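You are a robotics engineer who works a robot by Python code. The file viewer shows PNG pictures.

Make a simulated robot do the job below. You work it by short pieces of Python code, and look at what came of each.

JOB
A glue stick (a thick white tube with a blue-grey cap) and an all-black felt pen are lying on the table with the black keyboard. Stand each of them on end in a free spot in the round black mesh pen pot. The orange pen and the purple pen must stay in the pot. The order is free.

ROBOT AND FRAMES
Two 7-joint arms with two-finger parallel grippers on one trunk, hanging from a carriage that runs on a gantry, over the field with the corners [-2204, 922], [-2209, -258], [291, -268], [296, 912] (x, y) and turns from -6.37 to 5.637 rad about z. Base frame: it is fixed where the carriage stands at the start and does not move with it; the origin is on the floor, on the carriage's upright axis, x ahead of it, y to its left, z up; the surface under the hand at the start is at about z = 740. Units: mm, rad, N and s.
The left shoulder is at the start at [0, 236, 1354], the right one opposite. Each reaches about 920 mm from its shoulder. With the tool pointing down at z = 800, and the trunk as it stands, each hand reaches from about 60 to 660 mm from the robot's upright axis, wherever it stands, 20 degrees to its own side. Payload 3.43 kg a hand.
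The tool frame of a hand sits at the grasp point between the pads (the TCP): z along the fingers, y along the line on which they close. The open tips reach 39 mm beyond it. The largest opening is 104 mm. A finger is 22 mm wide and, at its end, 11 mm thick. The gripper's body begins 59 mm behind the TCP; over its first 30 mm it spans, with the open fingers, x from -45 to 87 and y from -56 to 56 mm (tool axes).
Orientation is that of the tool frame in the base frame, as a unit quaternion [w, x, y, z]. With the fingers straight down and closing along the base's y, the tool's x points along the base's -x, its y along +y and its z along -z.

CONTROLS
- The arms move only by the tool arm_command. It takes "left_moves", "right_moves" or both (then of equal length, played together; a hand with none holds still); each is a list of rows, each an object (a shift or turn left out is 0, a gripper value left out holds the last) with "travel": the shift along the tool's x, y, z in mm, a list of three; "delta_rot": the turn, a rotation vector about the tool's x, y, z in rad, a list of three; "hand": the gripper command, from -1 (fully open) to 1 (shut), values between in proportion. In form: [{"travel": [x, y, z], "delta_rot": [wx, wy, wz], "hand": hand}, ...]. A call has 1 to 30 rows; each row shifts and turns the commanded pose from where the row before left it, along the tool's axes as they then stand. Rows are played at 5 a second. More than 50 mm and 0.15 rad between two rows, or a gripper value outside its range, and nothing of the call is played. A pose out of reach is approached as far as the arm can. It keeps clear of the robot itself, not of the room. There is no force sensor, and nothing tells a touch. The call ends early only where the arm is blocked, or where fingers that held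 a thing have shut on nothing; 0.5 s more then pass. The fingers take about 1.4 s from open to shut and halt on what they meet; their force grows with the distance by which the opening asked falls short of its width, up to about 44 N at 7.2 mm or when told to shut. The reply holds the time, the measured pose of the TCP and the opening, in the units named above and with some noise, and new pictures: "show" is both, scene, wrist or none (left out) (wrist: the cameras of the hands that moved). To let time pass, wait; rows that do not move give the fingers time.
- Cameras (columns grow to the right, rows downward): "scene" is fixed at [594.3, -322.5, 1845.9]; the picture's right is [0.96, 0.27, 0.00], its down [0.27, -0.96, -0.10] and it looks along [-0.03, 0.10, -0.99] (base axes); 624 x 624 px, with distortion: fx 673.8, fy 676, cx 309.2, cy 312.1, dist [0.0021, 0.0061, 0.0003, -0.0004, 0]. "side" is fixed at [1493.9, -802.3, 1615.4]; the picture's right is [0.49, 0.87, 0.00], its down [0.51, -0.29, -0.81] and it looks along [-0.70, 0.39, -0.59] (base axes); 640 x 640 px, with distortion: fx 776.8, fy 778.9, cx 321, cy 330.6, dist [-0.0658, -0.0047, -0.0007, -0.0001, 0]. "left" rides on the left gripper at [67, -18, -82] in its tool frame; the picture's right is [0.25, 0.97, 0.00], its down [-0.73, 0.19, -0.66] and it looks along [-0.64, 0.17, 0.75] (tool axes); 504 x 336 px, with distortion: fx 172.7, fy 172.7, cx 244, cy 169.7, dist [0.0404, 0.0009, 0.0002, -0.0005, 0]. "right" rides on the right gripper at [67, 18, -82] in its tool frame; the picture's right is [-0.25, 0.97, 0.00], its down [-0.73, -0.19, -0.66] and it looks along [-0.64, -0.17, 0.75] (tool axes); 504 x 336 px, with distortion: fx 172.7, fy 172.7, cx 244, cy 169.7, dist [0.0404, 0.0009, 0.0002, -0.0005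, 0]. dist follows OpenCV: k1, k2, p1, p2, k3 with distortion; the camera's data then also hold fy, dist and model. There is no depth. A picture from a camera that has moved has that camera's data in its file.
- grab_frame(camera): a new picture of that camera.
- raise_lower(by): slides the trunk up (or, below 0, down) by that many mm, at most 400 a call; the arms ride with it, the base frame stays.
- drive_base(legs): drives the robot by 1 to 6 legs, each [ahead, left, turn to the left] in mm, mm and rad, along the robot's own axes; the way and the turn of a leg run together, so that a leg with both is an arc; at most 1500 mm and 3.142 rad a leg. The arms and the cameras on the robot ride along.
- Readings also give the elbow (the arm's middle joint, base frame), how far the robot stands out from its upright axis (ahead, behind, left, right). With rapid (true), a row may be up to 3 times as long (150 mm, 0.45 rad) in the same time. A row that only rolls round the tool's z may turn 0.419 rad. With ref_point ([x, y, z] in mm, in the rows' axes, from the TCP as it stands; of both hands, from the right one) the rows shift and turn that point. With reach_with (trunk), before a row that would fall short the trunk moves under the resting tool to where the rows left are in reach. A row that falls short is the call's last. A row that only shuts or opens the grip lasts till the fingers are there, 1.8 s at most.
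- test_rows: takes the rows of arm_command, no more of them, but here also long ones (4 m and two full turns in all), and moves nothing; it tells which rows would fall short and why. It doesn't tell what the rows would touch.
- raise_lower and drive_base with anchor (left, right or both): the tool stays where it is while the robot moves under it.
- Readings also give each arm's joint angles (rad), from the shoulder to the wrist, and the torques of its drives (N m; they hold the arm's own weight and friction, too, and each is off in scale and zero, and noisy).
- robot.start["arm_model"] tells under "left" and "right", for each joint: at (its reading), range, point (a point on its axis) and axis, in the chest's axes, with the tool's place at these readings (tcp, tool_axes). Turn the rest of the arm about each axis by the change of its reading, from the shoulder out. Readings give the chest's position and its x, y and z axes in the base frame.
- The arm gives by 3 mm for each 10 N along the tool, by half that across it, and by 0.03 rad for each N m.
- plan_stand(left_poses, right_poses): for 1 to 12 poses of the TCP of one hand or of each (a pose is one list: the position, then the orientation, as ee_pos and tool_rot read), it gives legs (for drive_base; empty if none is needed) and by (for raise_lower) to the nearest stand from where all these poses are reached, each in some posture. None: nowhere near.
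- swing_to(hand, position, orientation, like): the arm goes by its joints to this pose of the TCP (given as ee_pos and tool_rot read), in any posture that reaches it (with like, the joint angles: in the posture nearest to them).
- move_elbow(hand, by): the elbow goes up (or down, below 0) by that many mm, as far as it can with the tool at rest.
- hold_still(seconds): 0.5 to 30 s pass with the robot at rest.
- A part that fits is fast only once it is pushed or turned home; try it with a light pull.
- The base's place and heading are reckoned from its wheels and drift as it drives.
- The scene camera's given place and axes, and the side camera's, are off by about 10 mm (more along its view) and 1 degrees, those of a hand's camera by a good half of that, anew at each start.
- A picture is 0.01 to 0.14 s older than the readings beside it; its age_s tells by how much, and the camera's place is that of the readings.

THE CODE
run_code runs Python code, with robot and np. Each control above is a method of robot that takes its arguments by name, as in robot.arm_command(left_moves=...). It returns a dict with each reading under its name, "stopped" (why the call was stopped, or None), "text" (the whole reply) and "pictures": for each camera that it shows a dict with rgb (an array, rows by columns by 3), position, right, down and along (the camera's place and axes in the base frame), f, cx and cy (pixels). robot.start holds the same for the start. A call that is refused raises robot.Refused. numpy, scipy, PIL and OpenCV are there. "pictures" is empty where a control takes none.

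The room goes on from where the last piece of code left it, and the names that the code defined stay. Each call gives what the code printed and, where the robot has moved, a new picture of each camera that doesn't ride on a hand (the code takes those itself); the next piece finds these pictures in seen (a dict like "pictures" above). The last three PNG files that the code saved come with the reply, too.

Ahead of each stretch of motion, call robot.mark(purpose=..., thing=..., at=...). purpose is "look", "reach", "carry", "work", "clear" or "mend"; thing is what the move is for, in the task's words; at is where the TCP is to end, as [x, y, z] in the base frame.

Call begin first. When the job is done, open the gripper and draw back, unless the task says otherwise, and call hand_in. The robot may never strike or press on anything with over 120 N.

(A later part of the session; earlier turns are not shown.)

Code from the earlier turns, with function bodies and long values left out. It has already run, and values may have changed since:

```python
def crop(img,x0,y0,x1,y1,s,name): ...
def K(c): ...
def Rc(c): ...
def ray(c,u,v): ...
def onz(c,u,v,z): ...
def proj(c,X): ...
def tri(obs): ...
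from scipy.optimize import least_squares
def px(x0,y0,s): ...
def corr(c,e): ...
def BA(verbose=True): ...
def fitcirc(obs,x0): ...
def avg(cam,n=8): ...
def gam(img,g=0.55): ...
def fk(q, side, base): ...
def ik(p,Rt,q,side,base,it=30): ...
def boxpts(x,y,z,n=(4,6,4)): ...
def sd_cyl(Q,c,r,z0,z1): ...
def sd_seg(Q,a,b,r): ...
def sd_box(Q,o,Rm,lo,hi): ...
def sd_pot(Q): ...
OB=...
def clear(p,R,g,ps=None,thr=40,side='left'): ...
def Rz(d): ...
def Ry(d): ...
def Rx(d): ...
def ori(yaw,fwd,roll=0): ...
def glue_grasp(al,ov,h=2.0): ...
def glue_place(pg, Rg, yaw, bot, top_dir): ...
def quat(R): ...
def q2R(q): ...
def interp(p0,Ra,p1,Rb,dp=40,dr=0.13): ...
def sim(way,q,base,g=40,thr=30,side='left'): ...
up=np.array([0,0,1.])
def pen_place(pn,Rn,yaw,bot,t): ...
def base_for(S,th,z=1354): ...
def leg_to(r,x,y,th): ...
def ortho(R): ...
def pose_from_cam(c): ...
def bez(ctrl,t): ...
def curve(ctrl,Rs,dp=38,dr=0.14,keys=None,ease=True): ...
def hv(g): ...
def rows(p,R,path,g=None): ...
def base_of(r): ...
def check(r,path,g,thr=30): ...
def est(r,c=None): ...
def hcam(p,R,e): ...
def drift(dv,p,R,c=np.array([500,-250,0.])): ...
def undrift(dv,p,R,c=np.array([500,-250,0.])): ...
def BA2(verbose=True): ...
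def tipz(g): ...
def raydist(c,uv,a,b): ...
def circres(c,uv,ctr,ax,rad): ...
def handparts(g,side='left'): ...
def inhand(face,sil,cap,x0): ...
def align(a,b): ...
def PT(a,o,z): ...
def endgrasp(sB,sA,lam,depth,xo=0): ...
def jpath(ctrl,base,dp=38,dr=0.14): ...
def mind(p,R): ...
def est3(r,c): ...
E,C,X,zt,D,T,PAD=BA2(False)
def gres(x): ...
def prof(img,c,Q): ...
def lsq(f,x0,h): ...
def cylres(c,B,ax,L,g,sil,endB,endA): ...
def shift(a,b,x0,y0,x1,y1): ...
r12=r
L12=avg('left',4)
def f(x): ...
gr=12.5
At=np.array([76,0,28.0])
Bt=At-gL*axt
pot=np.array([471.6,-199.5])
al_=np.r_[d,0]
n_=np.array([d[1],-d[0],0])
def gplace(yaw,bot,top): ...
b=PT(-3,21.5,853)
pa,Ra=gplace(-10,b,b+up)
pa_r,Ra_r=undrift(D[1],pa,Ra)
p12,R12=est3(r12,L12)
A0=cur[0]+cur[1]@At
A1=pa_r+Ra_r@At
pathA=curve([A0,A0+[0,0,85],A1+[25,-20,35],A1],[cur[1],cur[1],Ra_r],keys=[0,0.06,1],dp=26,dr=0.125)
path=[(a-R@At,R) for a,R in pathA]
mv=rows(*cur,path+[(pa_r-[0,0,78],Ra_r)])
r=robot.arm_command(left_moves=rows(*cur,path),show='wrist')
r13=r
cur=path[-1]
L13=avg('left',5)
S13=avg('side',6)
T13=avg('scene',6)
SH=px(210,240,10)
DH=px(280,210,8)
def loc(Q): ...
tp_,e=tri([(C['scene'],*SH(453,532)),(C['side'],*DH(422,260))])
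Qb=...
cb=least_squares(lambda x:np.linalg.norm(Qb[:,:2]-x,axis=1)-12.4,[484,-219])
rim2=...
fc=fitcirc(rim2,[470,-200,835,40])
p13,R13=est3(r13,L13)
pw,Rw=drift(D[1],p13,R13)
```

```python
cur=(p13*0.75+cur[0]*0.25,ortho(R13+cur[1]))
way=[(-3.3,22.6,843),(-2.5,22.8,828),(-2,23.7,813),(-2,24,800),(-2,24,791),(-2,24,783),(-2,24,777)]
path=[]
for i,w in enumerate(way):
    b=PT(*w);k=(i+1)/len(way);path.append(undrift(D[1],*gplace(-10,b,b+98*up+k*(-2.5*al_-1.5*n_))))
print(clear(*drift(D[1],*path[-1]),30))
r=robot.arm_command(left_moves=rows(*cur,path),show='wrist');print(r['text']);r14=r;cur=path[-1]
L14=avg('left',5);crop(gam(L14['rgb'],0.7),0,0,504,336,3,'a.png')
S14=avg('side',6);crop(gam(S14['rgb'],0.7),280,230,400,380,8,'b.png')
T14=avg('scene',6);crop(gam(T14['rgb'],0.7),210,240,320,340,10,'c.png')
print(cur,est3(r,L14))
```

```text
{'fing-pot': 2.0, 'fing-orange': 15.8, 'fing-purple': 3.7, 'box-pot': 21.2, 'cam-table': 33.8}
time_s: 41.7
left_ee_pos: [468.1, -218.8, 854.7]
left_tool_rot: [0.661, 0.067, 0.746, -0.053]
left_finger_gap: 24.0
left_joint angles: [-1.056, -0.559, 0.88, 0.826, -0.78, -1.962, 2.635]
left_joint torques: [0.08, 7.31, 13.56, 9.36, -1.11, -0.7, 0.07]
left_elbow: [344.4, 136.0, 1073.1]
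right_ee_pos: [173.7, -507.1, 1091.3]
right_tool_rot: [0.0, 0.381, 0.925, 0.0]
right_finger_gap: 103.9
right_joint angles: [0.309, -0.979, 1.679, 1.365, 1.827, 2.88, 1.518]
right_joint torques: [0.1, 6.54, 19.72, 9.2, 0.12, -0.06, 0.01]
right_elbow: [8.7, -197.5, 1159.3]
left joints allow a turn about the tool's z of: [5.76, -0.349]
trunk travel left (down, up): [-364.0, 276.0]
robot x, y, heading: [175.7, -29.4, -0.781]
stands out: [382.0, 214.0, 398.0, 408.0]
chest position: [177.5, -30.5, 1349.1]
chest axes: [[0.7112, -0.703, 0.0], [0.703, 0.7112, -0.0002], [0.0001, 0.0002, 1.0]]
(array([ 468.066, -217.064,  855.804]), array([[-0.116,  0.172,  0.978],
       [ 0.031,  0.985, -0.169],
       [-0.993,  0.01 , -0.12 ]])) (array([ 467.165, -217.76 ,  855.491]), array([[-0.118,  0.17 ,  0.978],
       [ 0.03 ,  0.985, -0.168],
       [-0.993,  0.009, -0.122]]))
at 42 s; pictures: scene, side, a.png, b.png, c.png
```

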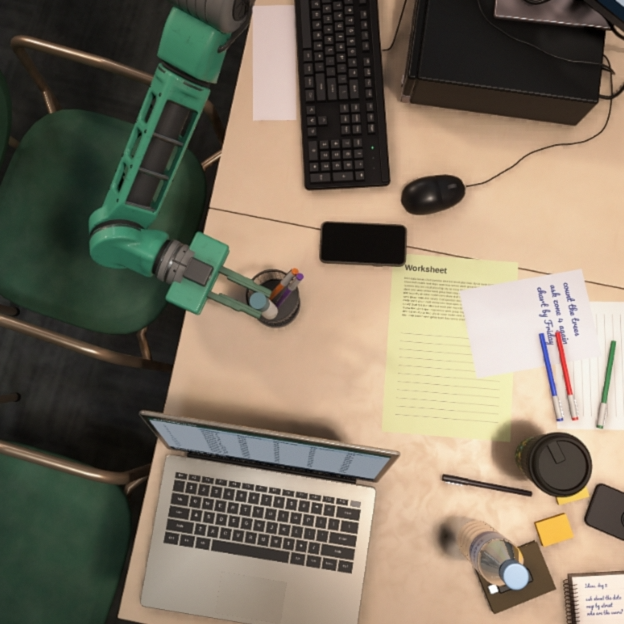

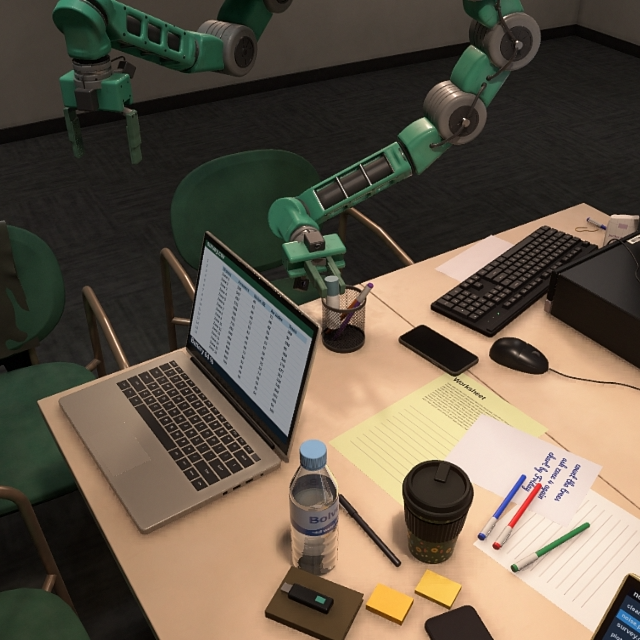

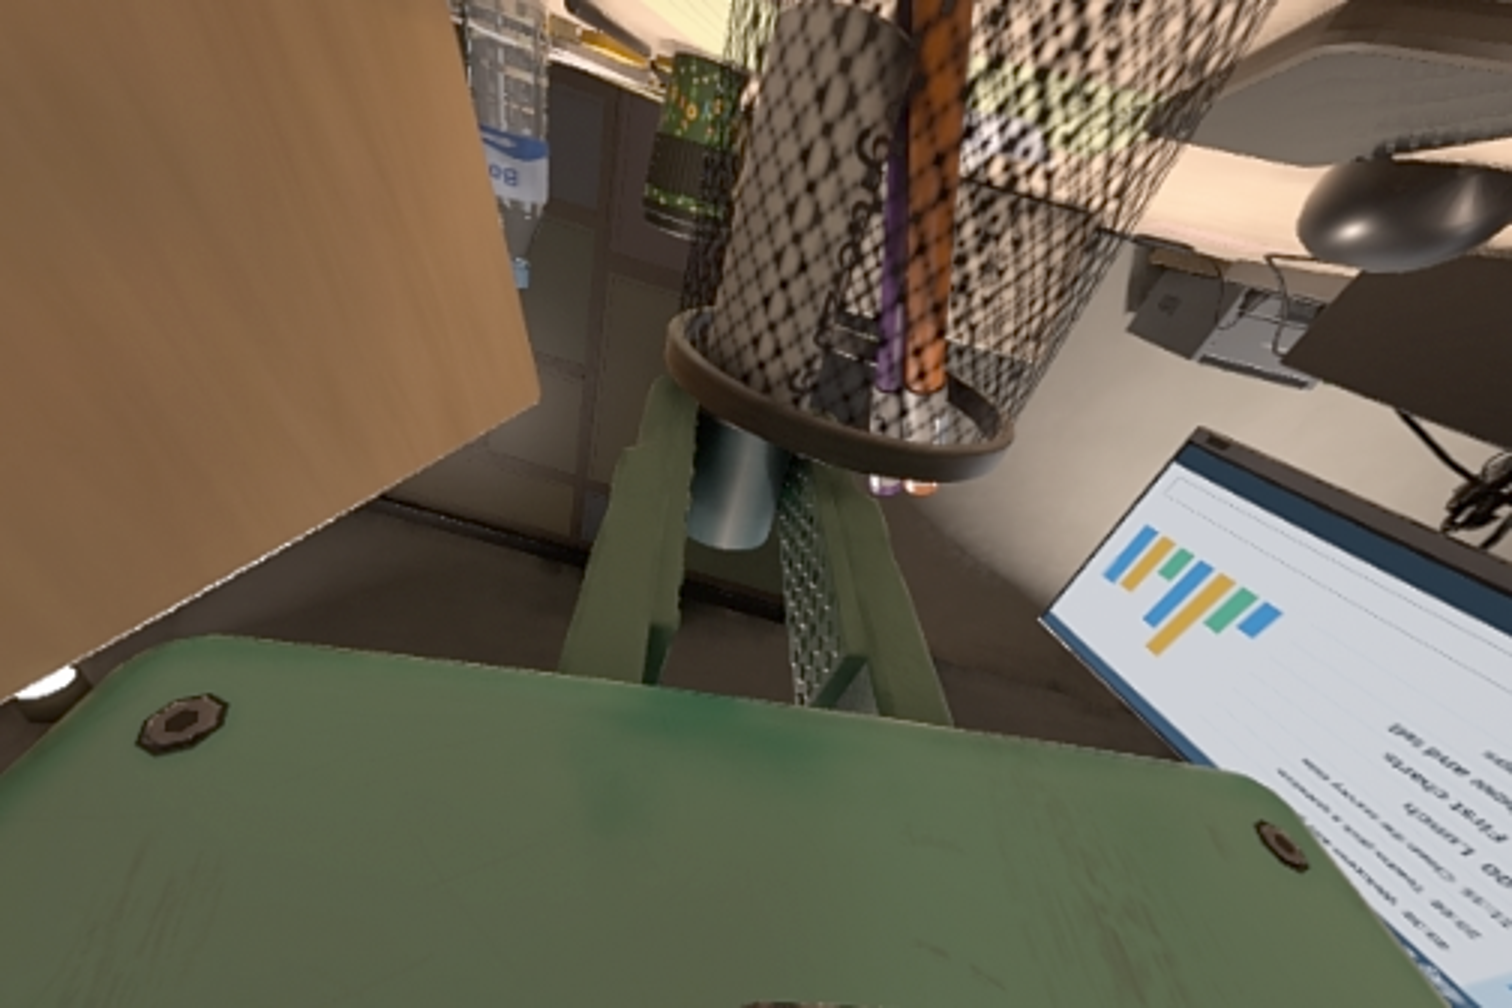

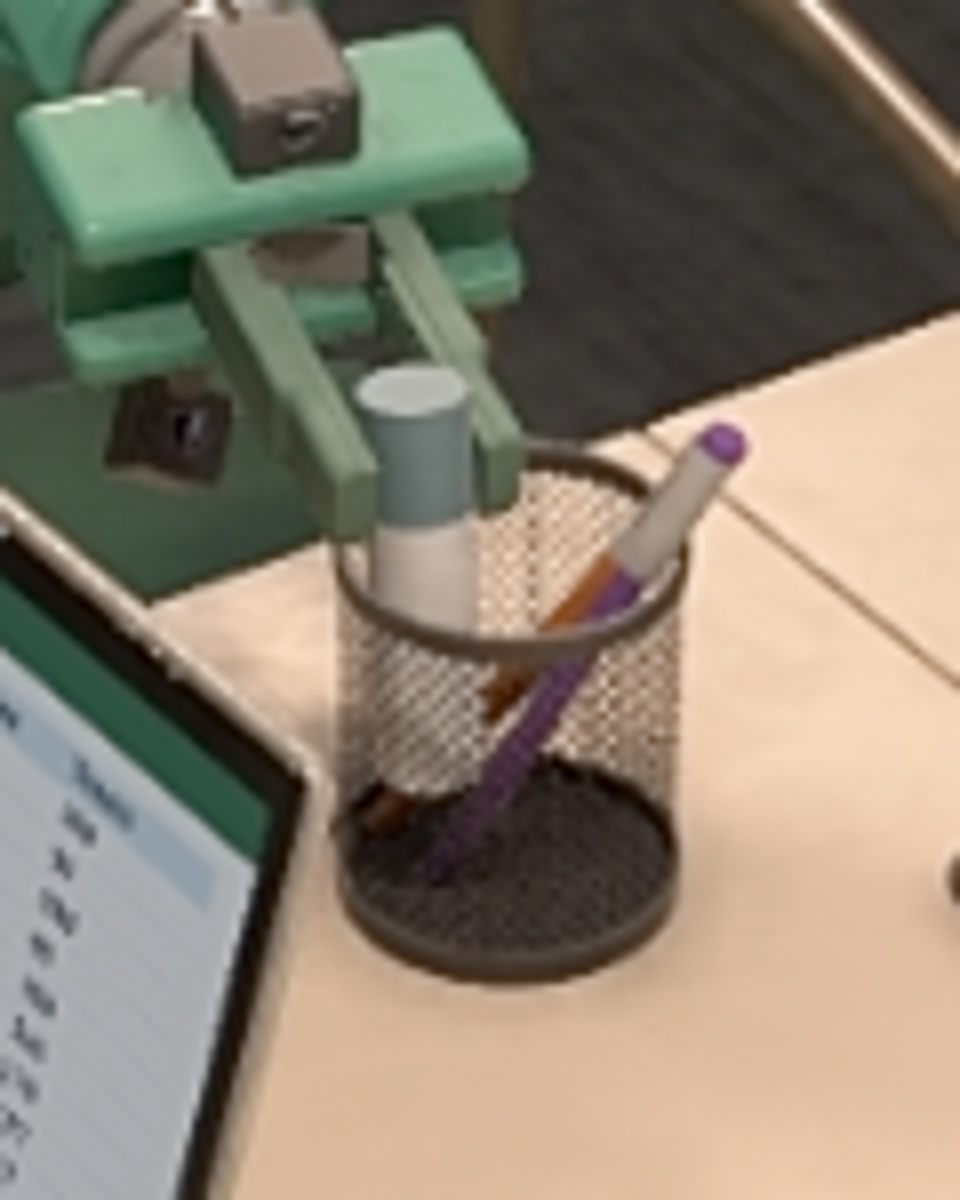

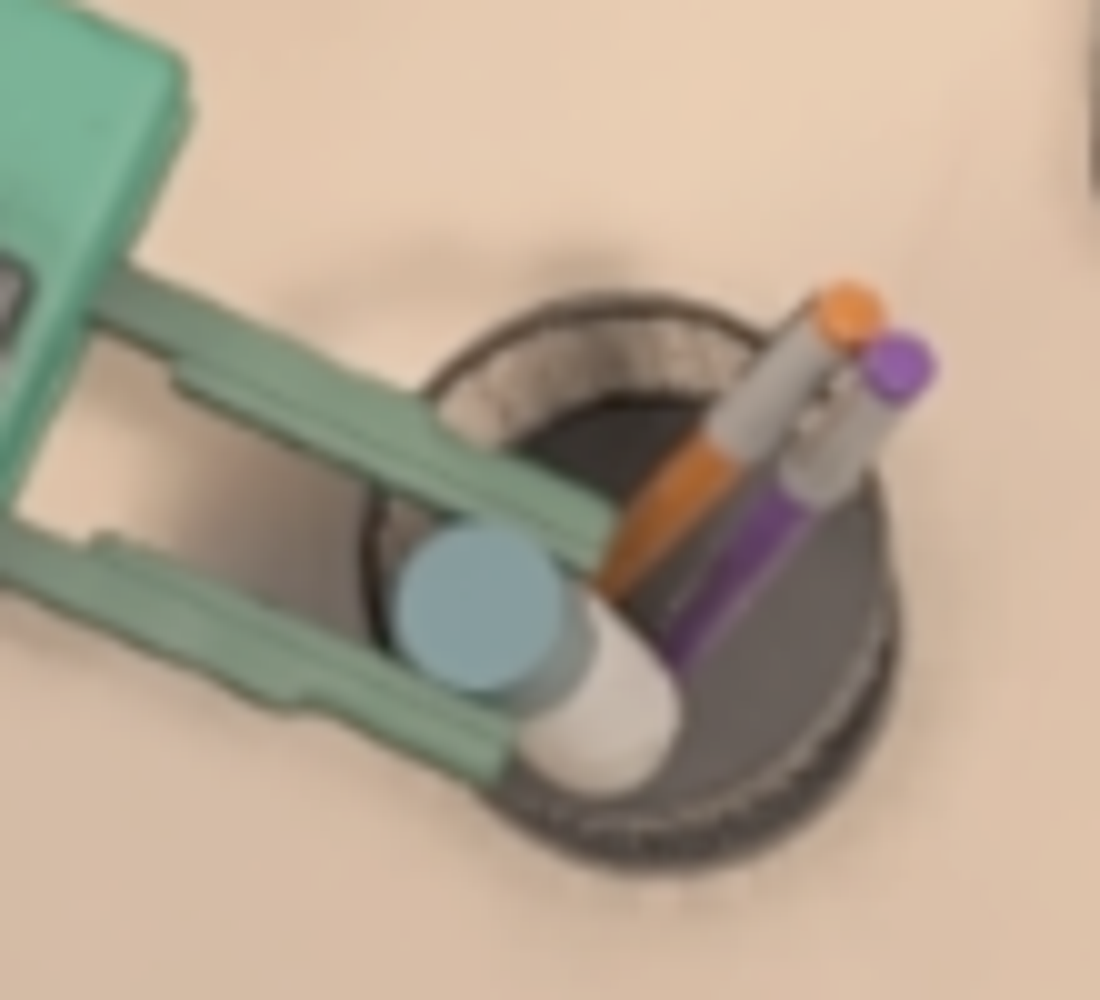

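```python
DI=px(280,230,8)
rim3={'scene':[SH(*p) for p in[(625,305),(530,322),(720,325),(440,390),(369,550),(380,630),(640,825),(760,790),(850,700),(882,590)]],'side':[DI(*p) for p in[(338,565),(510,650),(420,637),(610,630),(685,555),(550,455),(630,485)]]}
fc=fitcirc(rim3,[490,-200,835,40]);print(fc);pot0=pot.copy();pot=fc[0][:2]+[0.4,0.1]
print('base',fitcirc({'scene':[SH(*p) for p in[(660,877),(900,640),(830,810),(530,835)]],'side':[DI(*p) for p in[(510,982),(400,950),(630,945)]]},[490,-200,741,40]))
N={}
N['purple']=tri([(C['scene'],*SH(898,368)),(C['side'],*DI(722,443))])
N['orange']=(onz(C['scene'],*SH(850,315),871.5),0)
N['purpleB']=(onz(C['side'],*DI(432,872),748.5),0)
N['orangeB']=(onz(C['side'],*DI(372,823),748.5),0)
N['top']=tri([(C['scene'],*SH(480,607)),(C['side'],*DI(413,390))])
N['pcap']=tri([(C['scene'],*SH(798,497)),(C['side'],*DI(630,578))])
for k,v in N.items():print(k,v,loc(v[0]))
p14,R14=est3(r14,L14);pw,Rw=drift(D[1],p14,R14);print(loc(pw+Rw@At),loc(pw+Rw@Bt))
crop(gam(L14['rgb'],0.55),200,0,350,190,7,'a.png')
crop(gam(S14['rgb'],0.5),315,275,380,360,14,'b.png')
```

```text
(array([ 496.88 , -203.805,  836.323,   39.621]), array([ 0.608,  0.9  ,  0.073, -0.068, -0.083, -0.684,  0.252,  0.516,
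        0.393, -0.355, -0.434,  0.027,  0.479, -0.903,  0.032,  0.467,
       -1.221]))
base (array([ 498.377, -204.314,  744.752,   38.437]), array([ 0.036,  0.02 , -0.098,  0.482,  1.11 , -1.154, -0.397]))
purple (array([ 531.607, -169.951,  873.493]), [0.2, 0.2]) [ 48.1  -2.4 873.5]
orange (array([ 522.68 , -163.551,  871.5  ]), 0) [ 45.7 -13.1 871.5]
purpleB (array([ 491.906, -220.949,  748.5  ]), 0) [-15.5   9.3 748.5]
orangeB (array([ 468.207, -223.659,  748.5  ]), 0) [-35.   -4.4 748.5]
top (array([ 481.334, -219.899,  875.35 ]), [0.1, 0.1]) [-22.7   1.5 875.4]
pcap (array([ 519.809, -186.538,  836.147]), [0.5, 0.5]) [ 28.2   2.1 836.1]
[-19.7   3.7 776.7] [-22.    2.2 874.6]
at 42 s; pictures: a.png, b.png
```

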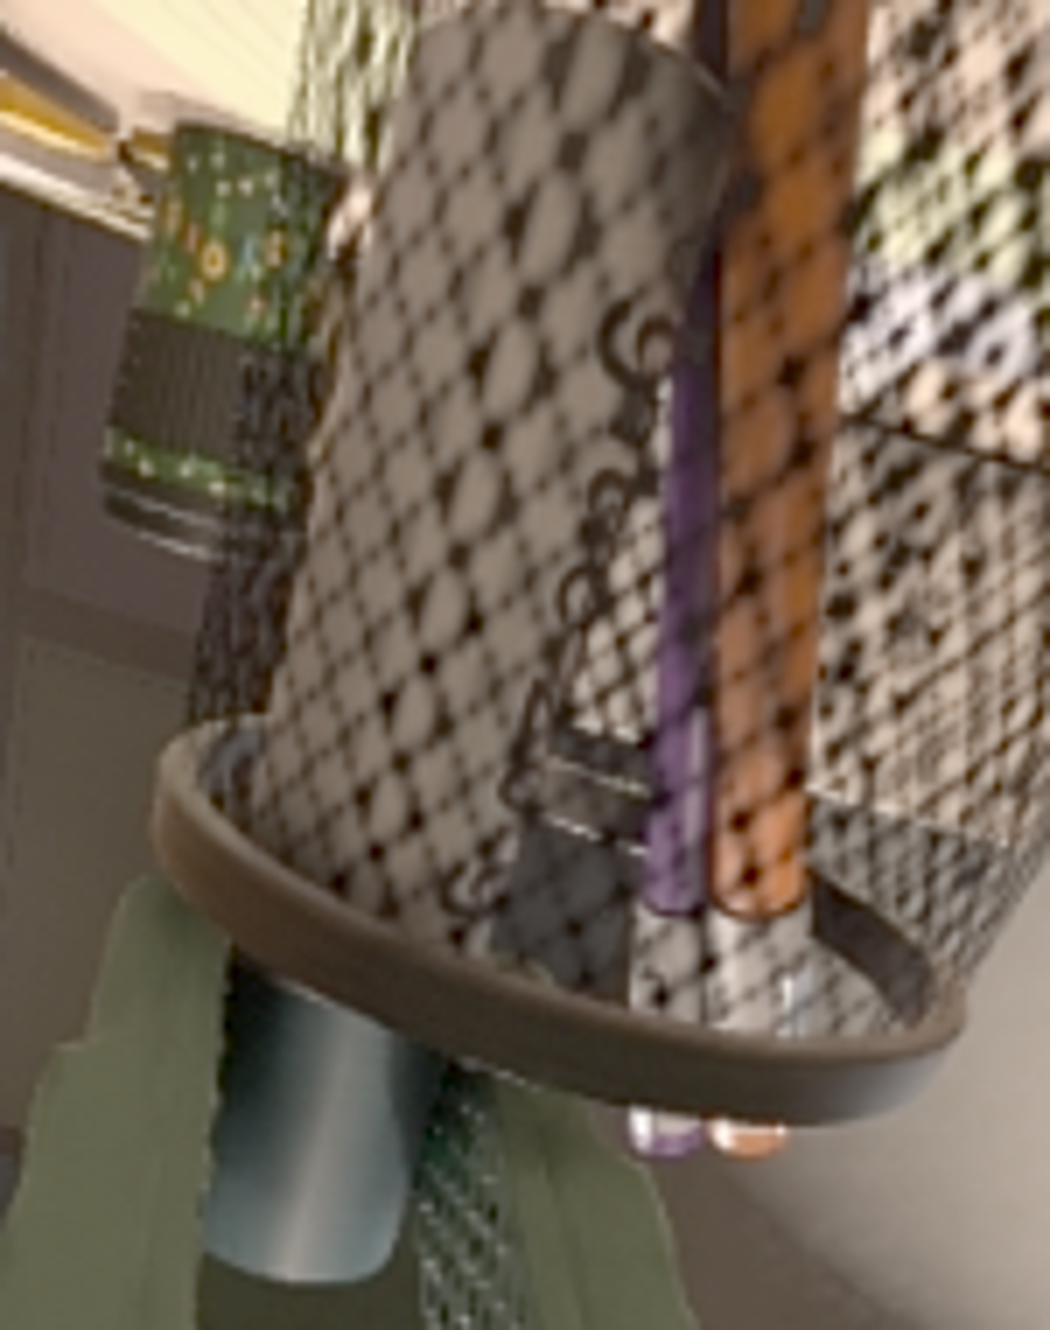

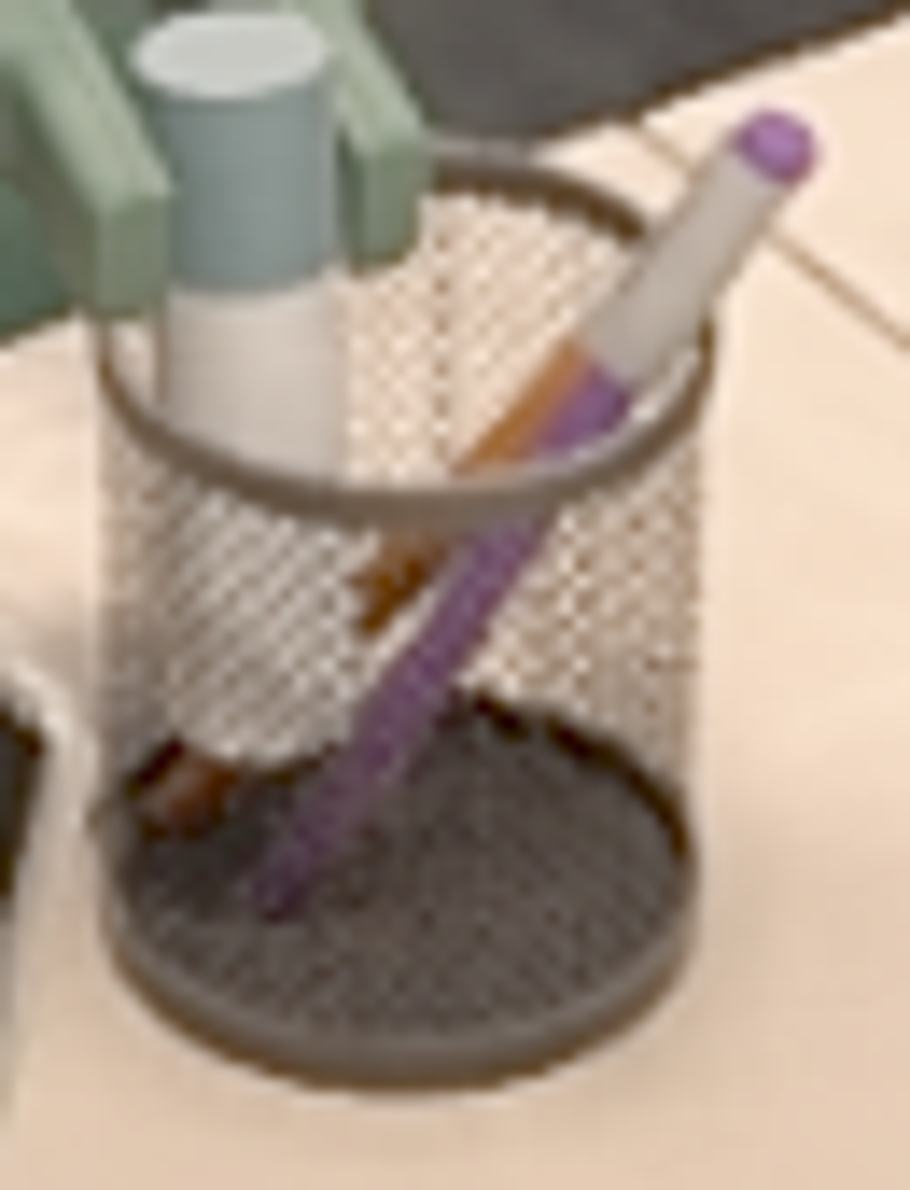

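```python
HI=px(200,0,7);DJ=px(315,275,14)
c14=hcam(pw,Rw,E['left'])
def f(x):
    ax=-np.array([np.cos(x[3]),x[4],np.sin(x[3])]);ax/=np.linalg.norm(ax);B=pw+Rw@x[:3];axw=Rw@ax
    r=cylres(c14,B,axw,98,12.55,[HI(*p) for p in[(400,80),(330,400),(272,700),(722,190),(640,480),(565,700)]],[HI(*p) for p in[(450,12),(600,18),(700,72)]],[HI(*p) for p in[(230,1268),(310,1284),(365,1275)]])
    r+=cylres(C['scene'],B,axw,98,12.55,[],[SH(*p) for p in[(680,715),(660,772),(600,797),(555,782)]],[SH(*p) for p in[(395,607),(480,520),(480,692),(564,607)]])
    r+=cylres(C['side'],B,axw,98,12.55,[DJ(*p) for p in[(168,380),(345,400)]],[DJ(*p) for p in[(275,767),(220,758),(335,750)]],[DJ(*p) for p in[(133,58),(330,55),(230,12),(230,100)]])
    return r+[x[1]*2,x[4]*100]
s=lsq(f,[76,0,35,0.2,0],[.1,.1,.1,.001,.001]);print(s.x,s.fun.round(1))
axn=np.array([np.cos(s.x[3]),s.x[4],np.sin(s.x[3])]);An=s.x[:3]
print(loc(pw+Rw@An),loc(pw+Rw@(An-98*axn)),An-98*axn,Bt)
def penfit(obs,x0):
    def f(x):
        a,b=x[:3],x[3:];r=[]
        for c,kind,uv in obs:
            if kind=='B': r+=list((proj(c,a)[0]-uv))
            elif kind=='T': r+=list((proj(c,b)[0]-uv))
            else:
                o,d=ray(c,*uv);n=np.cross(d,b-a);r.append((o-a)@n/np.linalg.norm(n))
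        return r+[np.linalg.norm(a-b)-142.0]
    s=least_squares(f,x0);return s.x[:3],s.x[3:],s.fun.round(1)
pu=penfit([(C['scene'],'T',SH(898,368)),(C['side'],'T',DJ(776,147)),(C['side'],'B',DJ(272,897)),(C['scene'],'L',SH(680,645)),(C['side'],'L',DJ(440,640)),(c14,'L',HI(686,600)),(c14,'L',HI(675,890))],[490,-220,748,531,-170,873])
og=penfit([(C['scene'],'T',SH(850,315)),(C['side'],'B',DJ(165,808)),(C['scene'],'L',SH(615,570)),(C['side'],'L',DJ(380,595)),(c14,'L',HI(795,50)),(c14,'L',HI(760,890)),(c14,'T',HI(750,1138))],[470,-220,748,522,-163,871])
for k in(pu,og):print(k,loc(k[0]),loc(k[1]))
```

```text
[73.554 -0.123 36.719  0.257 -0.003] [ 0.4  0.7  0.2  0.1  0.8  0.4 -0.  -0.5  0.2 -0.7 -0.3 -0.2 -0.2 -0.8
 -0.8 -0.7  0.  -0.2 -0.6 -0.6 -1.6 -0.7  0.2  0.4  0.3 -0.3 -0.2  0.1
 -0.5 -0.2 -0.3]
[-14.2  10.7 778. ] [-22.9   0.8 875.1] [-21.236   0.149  11.845] [-20.929   0.     13.549]
(array([ 492.511, -221.283,  748.053]), array([ 531.95 , -169.772,  874.112]), array([ 0.1, -0. ,  0.2, -0.4, -0.4,  0.3,  0.3, -0.3,  0.2, -0.4, -0.2])) [-15.2  10.  748.1] [ 48.5  -2.3 874.1]
(array([ 471.606, -221.979,  749.086]), array([ 521.692, -161.12 ,  867.452]), array([-0.1, -1.3,  1.4,  0.6,  1. ,  0. , -0.8, -0.6, -0.2, -0.8,  0.2])) [-31.3  -3.4 749.1] [ 46.5 -15.6 867.5]
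at 42 s; pictures: none, as the robot has not moved
```

```python
X['purpleB0'],X['purple0'],X['orangeB0'],X['orange0']=X['purpleB'],X['purple'],X['orangeB'],X['orange']
PEN={'pB':pu[0],'pT':pu[1],'oB':og[0],'oT':og[1]}
OB['purple']=lambda Q:sd_seg(Q,PEN['pB'],PEN['pT'],4.8);OB['orange']=lambda Q:sd_seg(Q,PEN['oB'],PEN['oT'],4.8)
At=np.array([An[0],0,An[2]]);axt=np.array([np.cos(0.257),0,np.sin(0.257)]);Bt=At-98*axt
cur=(p14*0.7+cur[0]*0.3,ortho(R14+cur[1]))
way=[((-14,13.5,779),(-21,5)),((-11.5,17,779.5),(-17,10)),((-7,19.5,779.5),(-12,14)),((-2,20.5,779),(-7,17)),((2.5,20.5,778.5),(-2,18.5)),((5.5,20.5,778),(1.5,19.5)),((7,20.6,777.5),(3,20))]
path=[]
for b,t in way:
    p,R=gplace(-10,PT(*b),PT(*t,b[2]+97.7));path.append(undrift(D[1],p,R))
    print(p.round(1),clear(p,R,30,thr=22),(handparts(25)['fing'][0]@R.T+p)[:,2].min().round(1))
print(robot.test_rows(left_moves=rows(*cur,path))['text']);check(r14,path[-1:],25,0)
```

```text
[ 470.4 -218.8  857.1] {'fing-pot': 2.9, 'fing-orange': 17.9, 'fing-purple': 21.0} 843.0
[ 476.3 -219.8  858.1] {'fing-pot': 3.4, 'fing-orange': 17.5, 'fing-purple': 17.4} 843.6
[ 482.4 -219.4  858.5] {'fing-pot': 3.3, 'fing-orange': 16.6, 'fing-purple': 13.2} 843.5
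[ 487.9 -218.   858.3] {'fing-pot': 2.5, 'fing-orange': 14.8, 'fing-purple': 9.3} 842.7
[ 492.4 -215.7  858.1] {'fing-pot': 1.9, 'fing-orange': 12.3, 'fing-purple': 5.7} 842.0
[ 495.5 -214.   857.8] {'fing-pot': 1.3, 'fing-orange': 10.5, 'fing-purple': 3.7} 841.5
[ 496.9 -213.3  857.4] {'fing-pot': 0.7, 'fing-orange': 9.6, 'fing-purple': 2.7, 'box-pot': 21.5} 840.9
every row is in reach
[ 497. -214.  857.] 0.0 [-0.95 -0.66  0.95  0.91 -0.8  -1.79  2.46] {}
at 42 s; pictures: scene, side
```

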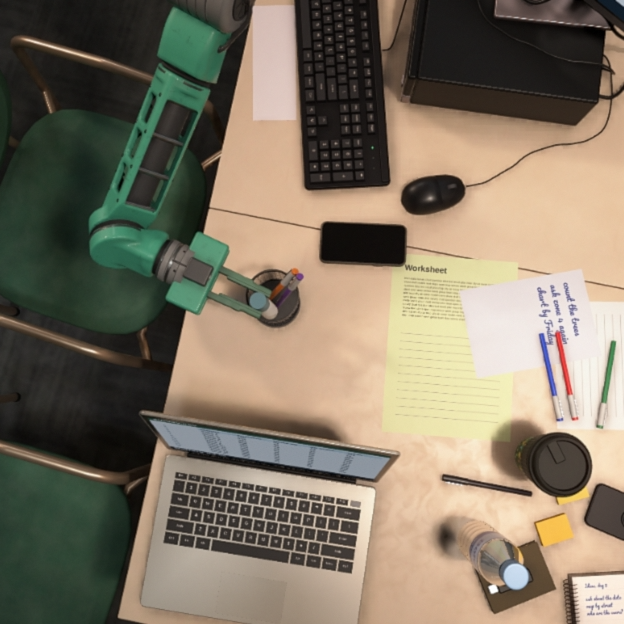

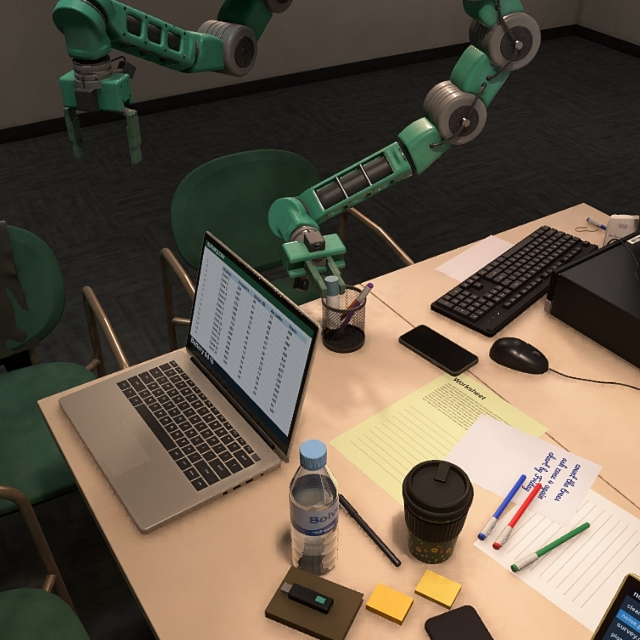

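```python
way=[((-14,13.5,779),(-21,5)),((-11.5,17,779.5),(-17,10)),((-7,19.7,779.7),(-12,14)),((-3,20.7,779.7),(-8,16.7)),((0,20.8,779.5),(-5,18))]
path=[undrift(D[1],*gplace(-10,PT(*b),PT(*t,b[2]+97.7))) for b,t in way]
robot.mark(purpose='mend',thing='glue stick',at=[496,-214,859])
r=robot.arm_command(left_moves=rows(*cur,path),show='wrist');r15=r;cur=path[-1];print(r['stopped'],r['left_finger_gap'],r['left_joint torques'])
def look3(r):
    L=avg('left',4);S=avg('side',6);T_=avg('scene',6)
    crop(gam(L['rgb'],0.55),200,0,400,190,7,'a.png');crop(gam(S['rgb'],0.5),315,275,385,365,14,'b.png');crop(gam(T_['rgb'],0.6),210,240,320,340,10,'c.png')
    return L,S,T_
L15,S15,T15=look3(r);print(cur[0],est3(r,L15)[0])
```

```text
None 24.0 [0.4, 6.93, 13.6, 10.31, -1.16, -0.58, 0.13]
[ 490.525 -218.02   858.923] [ 490.813 -217.509  859.429]
at 43 s; pictures: scene, side, a.png, b.png, c.png
```

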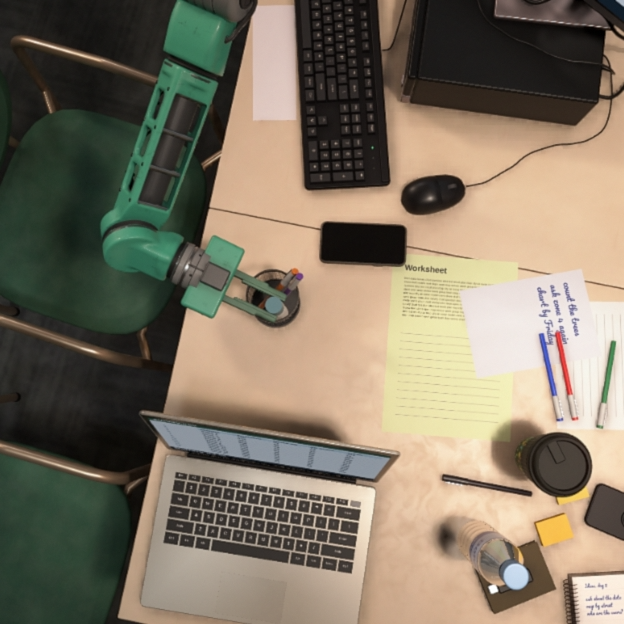

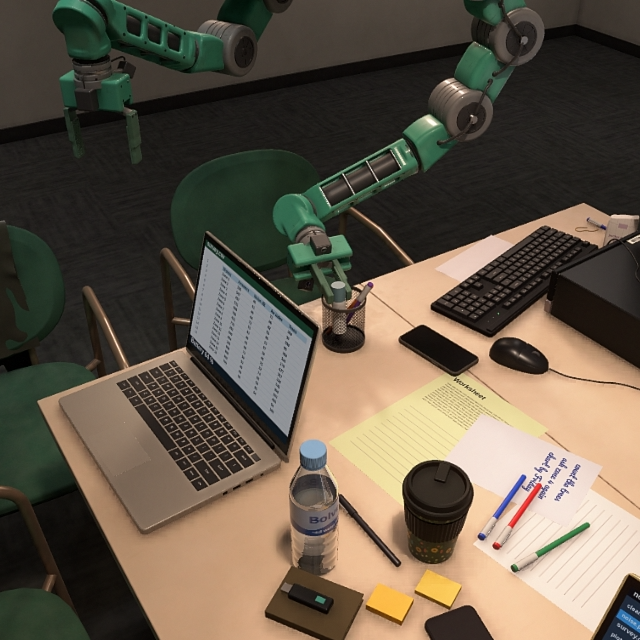

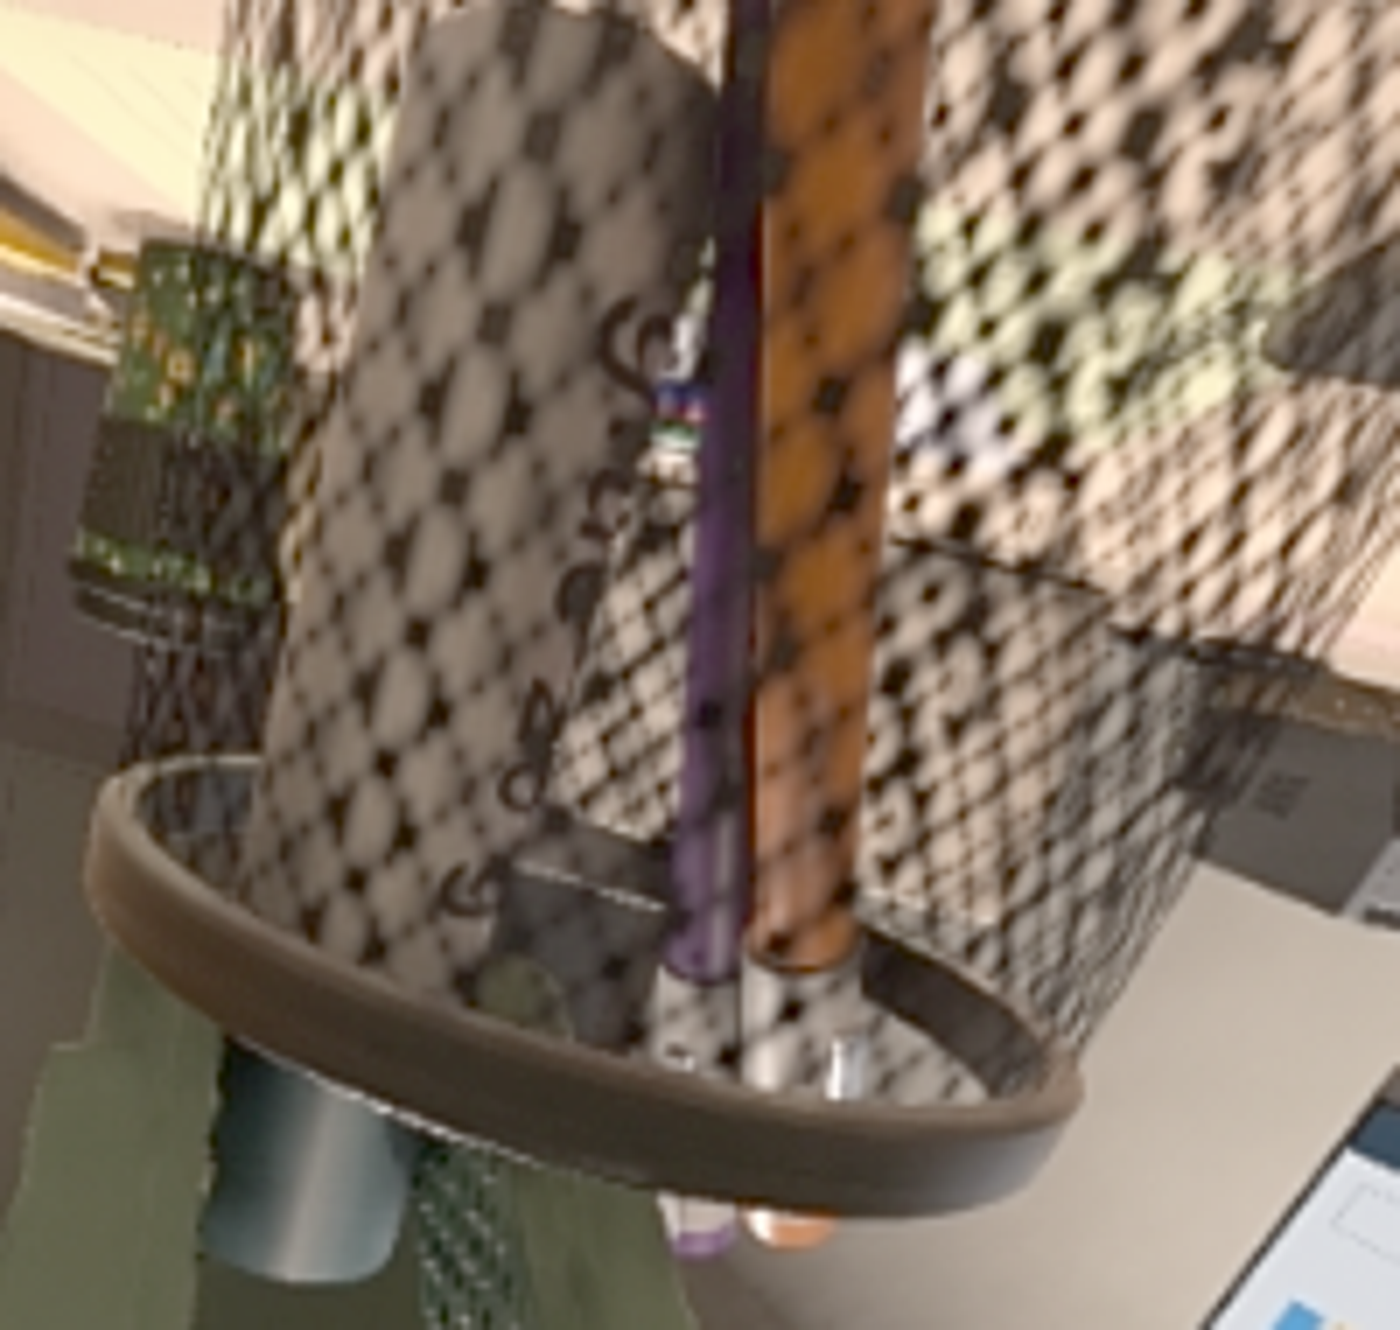

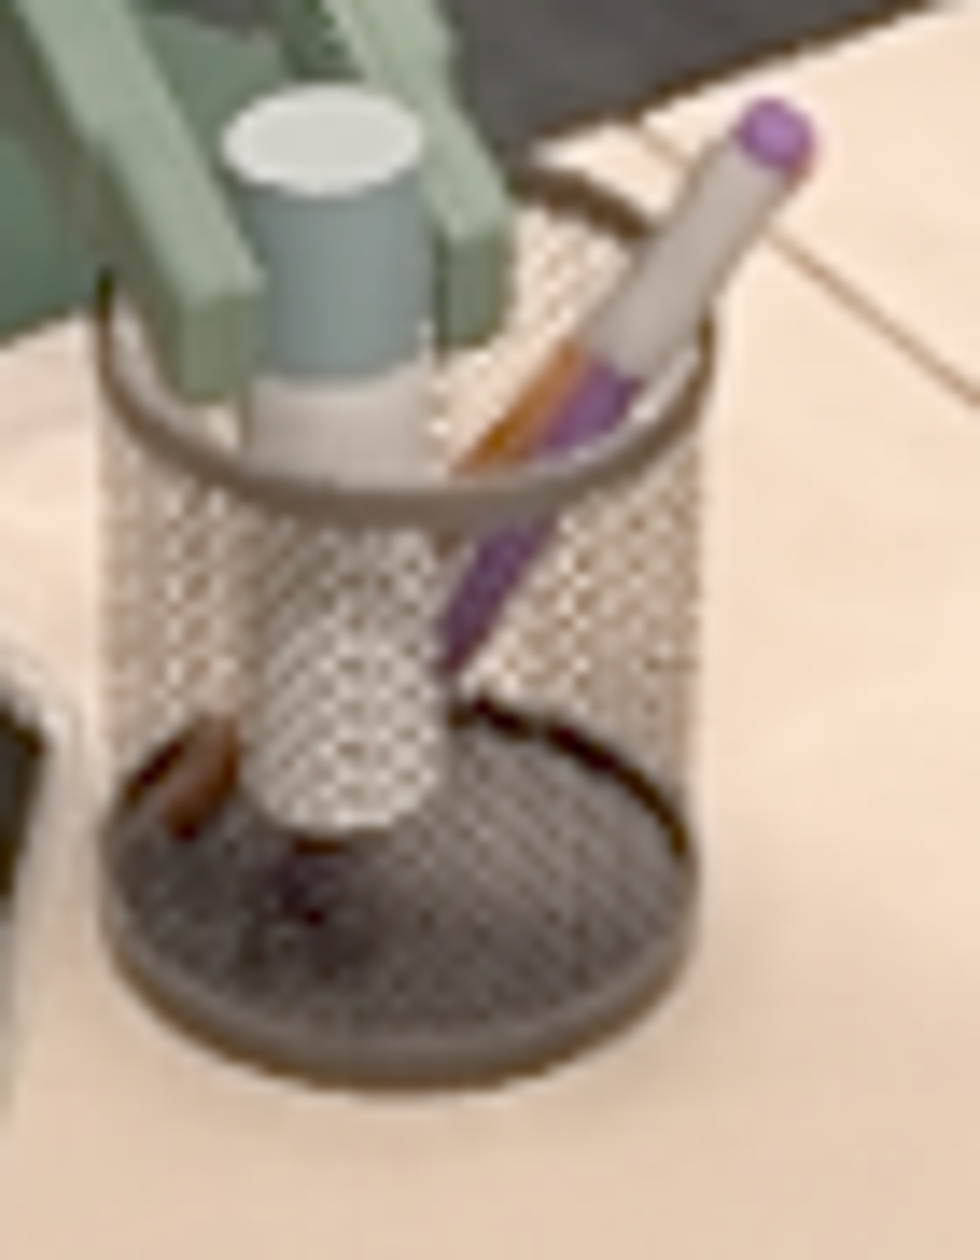

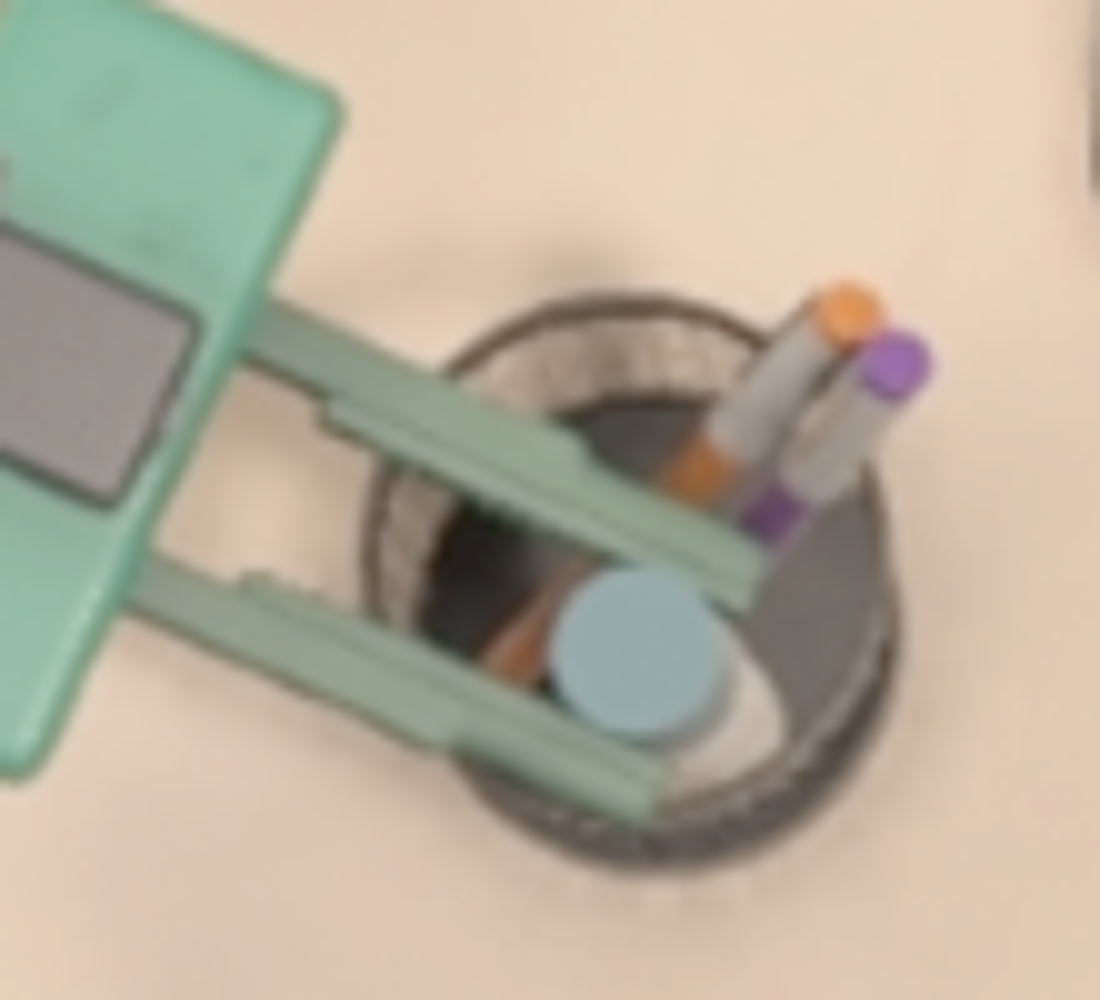

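```python
p15,R15=est3(r15,L15);pw,Rw=drift(D[1],p15,R15);c15=hcam(pw,Rw,E['left'])
pu=penfit([(C['scene'],'T',SH(895,365)),(C['side'],'T',DJ(775,133)),(C['side'],'B',DJ(305,905)),(C['scene'],'L',SH(770,527)),(C['side'],'L',DJ(462,625)),(c15,'L',HI(765,30)),(c15,'L',HI(708,950)),(c15,'T',HI(705,1240))],[490,-220,748,531,-170,873])
og=penfit([(C['scene'],'T',SH(850,315)),(C['side'],'B',DJ(178,820)),(C['scene'],'L',SH(510,665)),(C['side'],'L',DJ(490,460)),(c15,'L',HI(848,50)),(c15,'L',HI(803,940)),(c15,'T',HI(790,1230))],[470,-220,748,522,-163,871])
for k in(pu,og):print(k,loc(k[0]),loc(k[1]))
print(loc(pw+Rw@At),loc(pw+Rw@Bt),loc(tri([(C['scene'],*SH(638,652)),(C['side'],*DJ(322,140))])[0]))
PEN.update(pB=pu[0],pT=pu[1],oB=og[0],oT=og[1])
for b,t in[((8,20),(2,19.5)),((11,18.5),(4,19.5))]:
    p,R=gplace(-10,PT(*b,779.3),PT(*t,877));print(clear(p,R,30,thr=22))
    p,R=gplace(-22,PT(*b,779.3),PT(*t,877));print(clear(p,R,30,thr=22))
```

```text
(array([ 496.157, -218.5  ,  749.06 ]), array([ 529.92 , -167.794,  877.234]), array([-0.6, -1.7,  0.6, -1.7, -0.5, -0.1,  0.5, -0.7, -0.2,  0.1, -1.3,
       -1.5, -0.1])) [-10.7  10.3 749.1] [ 48.3  -5.2 877.2]
(array([ 470.995, -220.708,  749.319]), array([ 520.58 , -161.404,  869.017]), array([-0.9, -1.4,  0.9, -0.7, -0.1,  0. , -0.2, -0.4, -0.3, -0.9,  0.5])) [-30.9  -4.8 749.3] [ 45.5 -16.1 869. ]
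[  0.7  20.6 780. ] [ -4.4  17.8 877.9] [ -5.1  18.2 876. ]
{'fing-pot': 2.0, 'fing-orange': 9.8, 'fing-purple': 4.4}
{'fing-pot': 1.7, 'fing-orange': 5.0, 'fing-purple': 4.8, 'box-pot': 21.1}
{'fing-pot': 1.5, 'fing-orange': 8.2, 'fing-purple': 2.8, 'box-pot': 21.5}
{'fing-pot': 1.3, 'fing-orange': 3.4, 'fing-purple': 3.0, 'box-pot': 20.9}
at 43 s; pictures: none, as the robot has not moved
```

```python
way=[((0.5,18,779.5),(-4,17)),((2,16,779.3),(-2.5,16)),((5,15.7,779),(-1,16)),((7.5,16.5,778.7),(0,17)),((8,19.2,778.5),(1.5,19.3))]
path=[undrift(D[1],*gplace(-10,PT(*b),PT(*t,b[2]+97.7))) for b,t in way]
r=robot.arm_command(left_moves=rows(*cur,path),show='wrist');r16=r;cur=path[-1];print(r['stopped'],r['left_finger_gap'],r['left_joint torques'])
L16,S16,T16=look3(r);print(cur[0],est3(r,L16)[0])
```

```text
None 24.0 [0.58, 7.36, 13.6, 10.36, -1.39, -0.54, 0.18]
[ 496.089 -214.089  858.115] [ 496.073 -213.019  857.671]
at 44 s; pictures: scene, side, a.png, b.png, c.png
```

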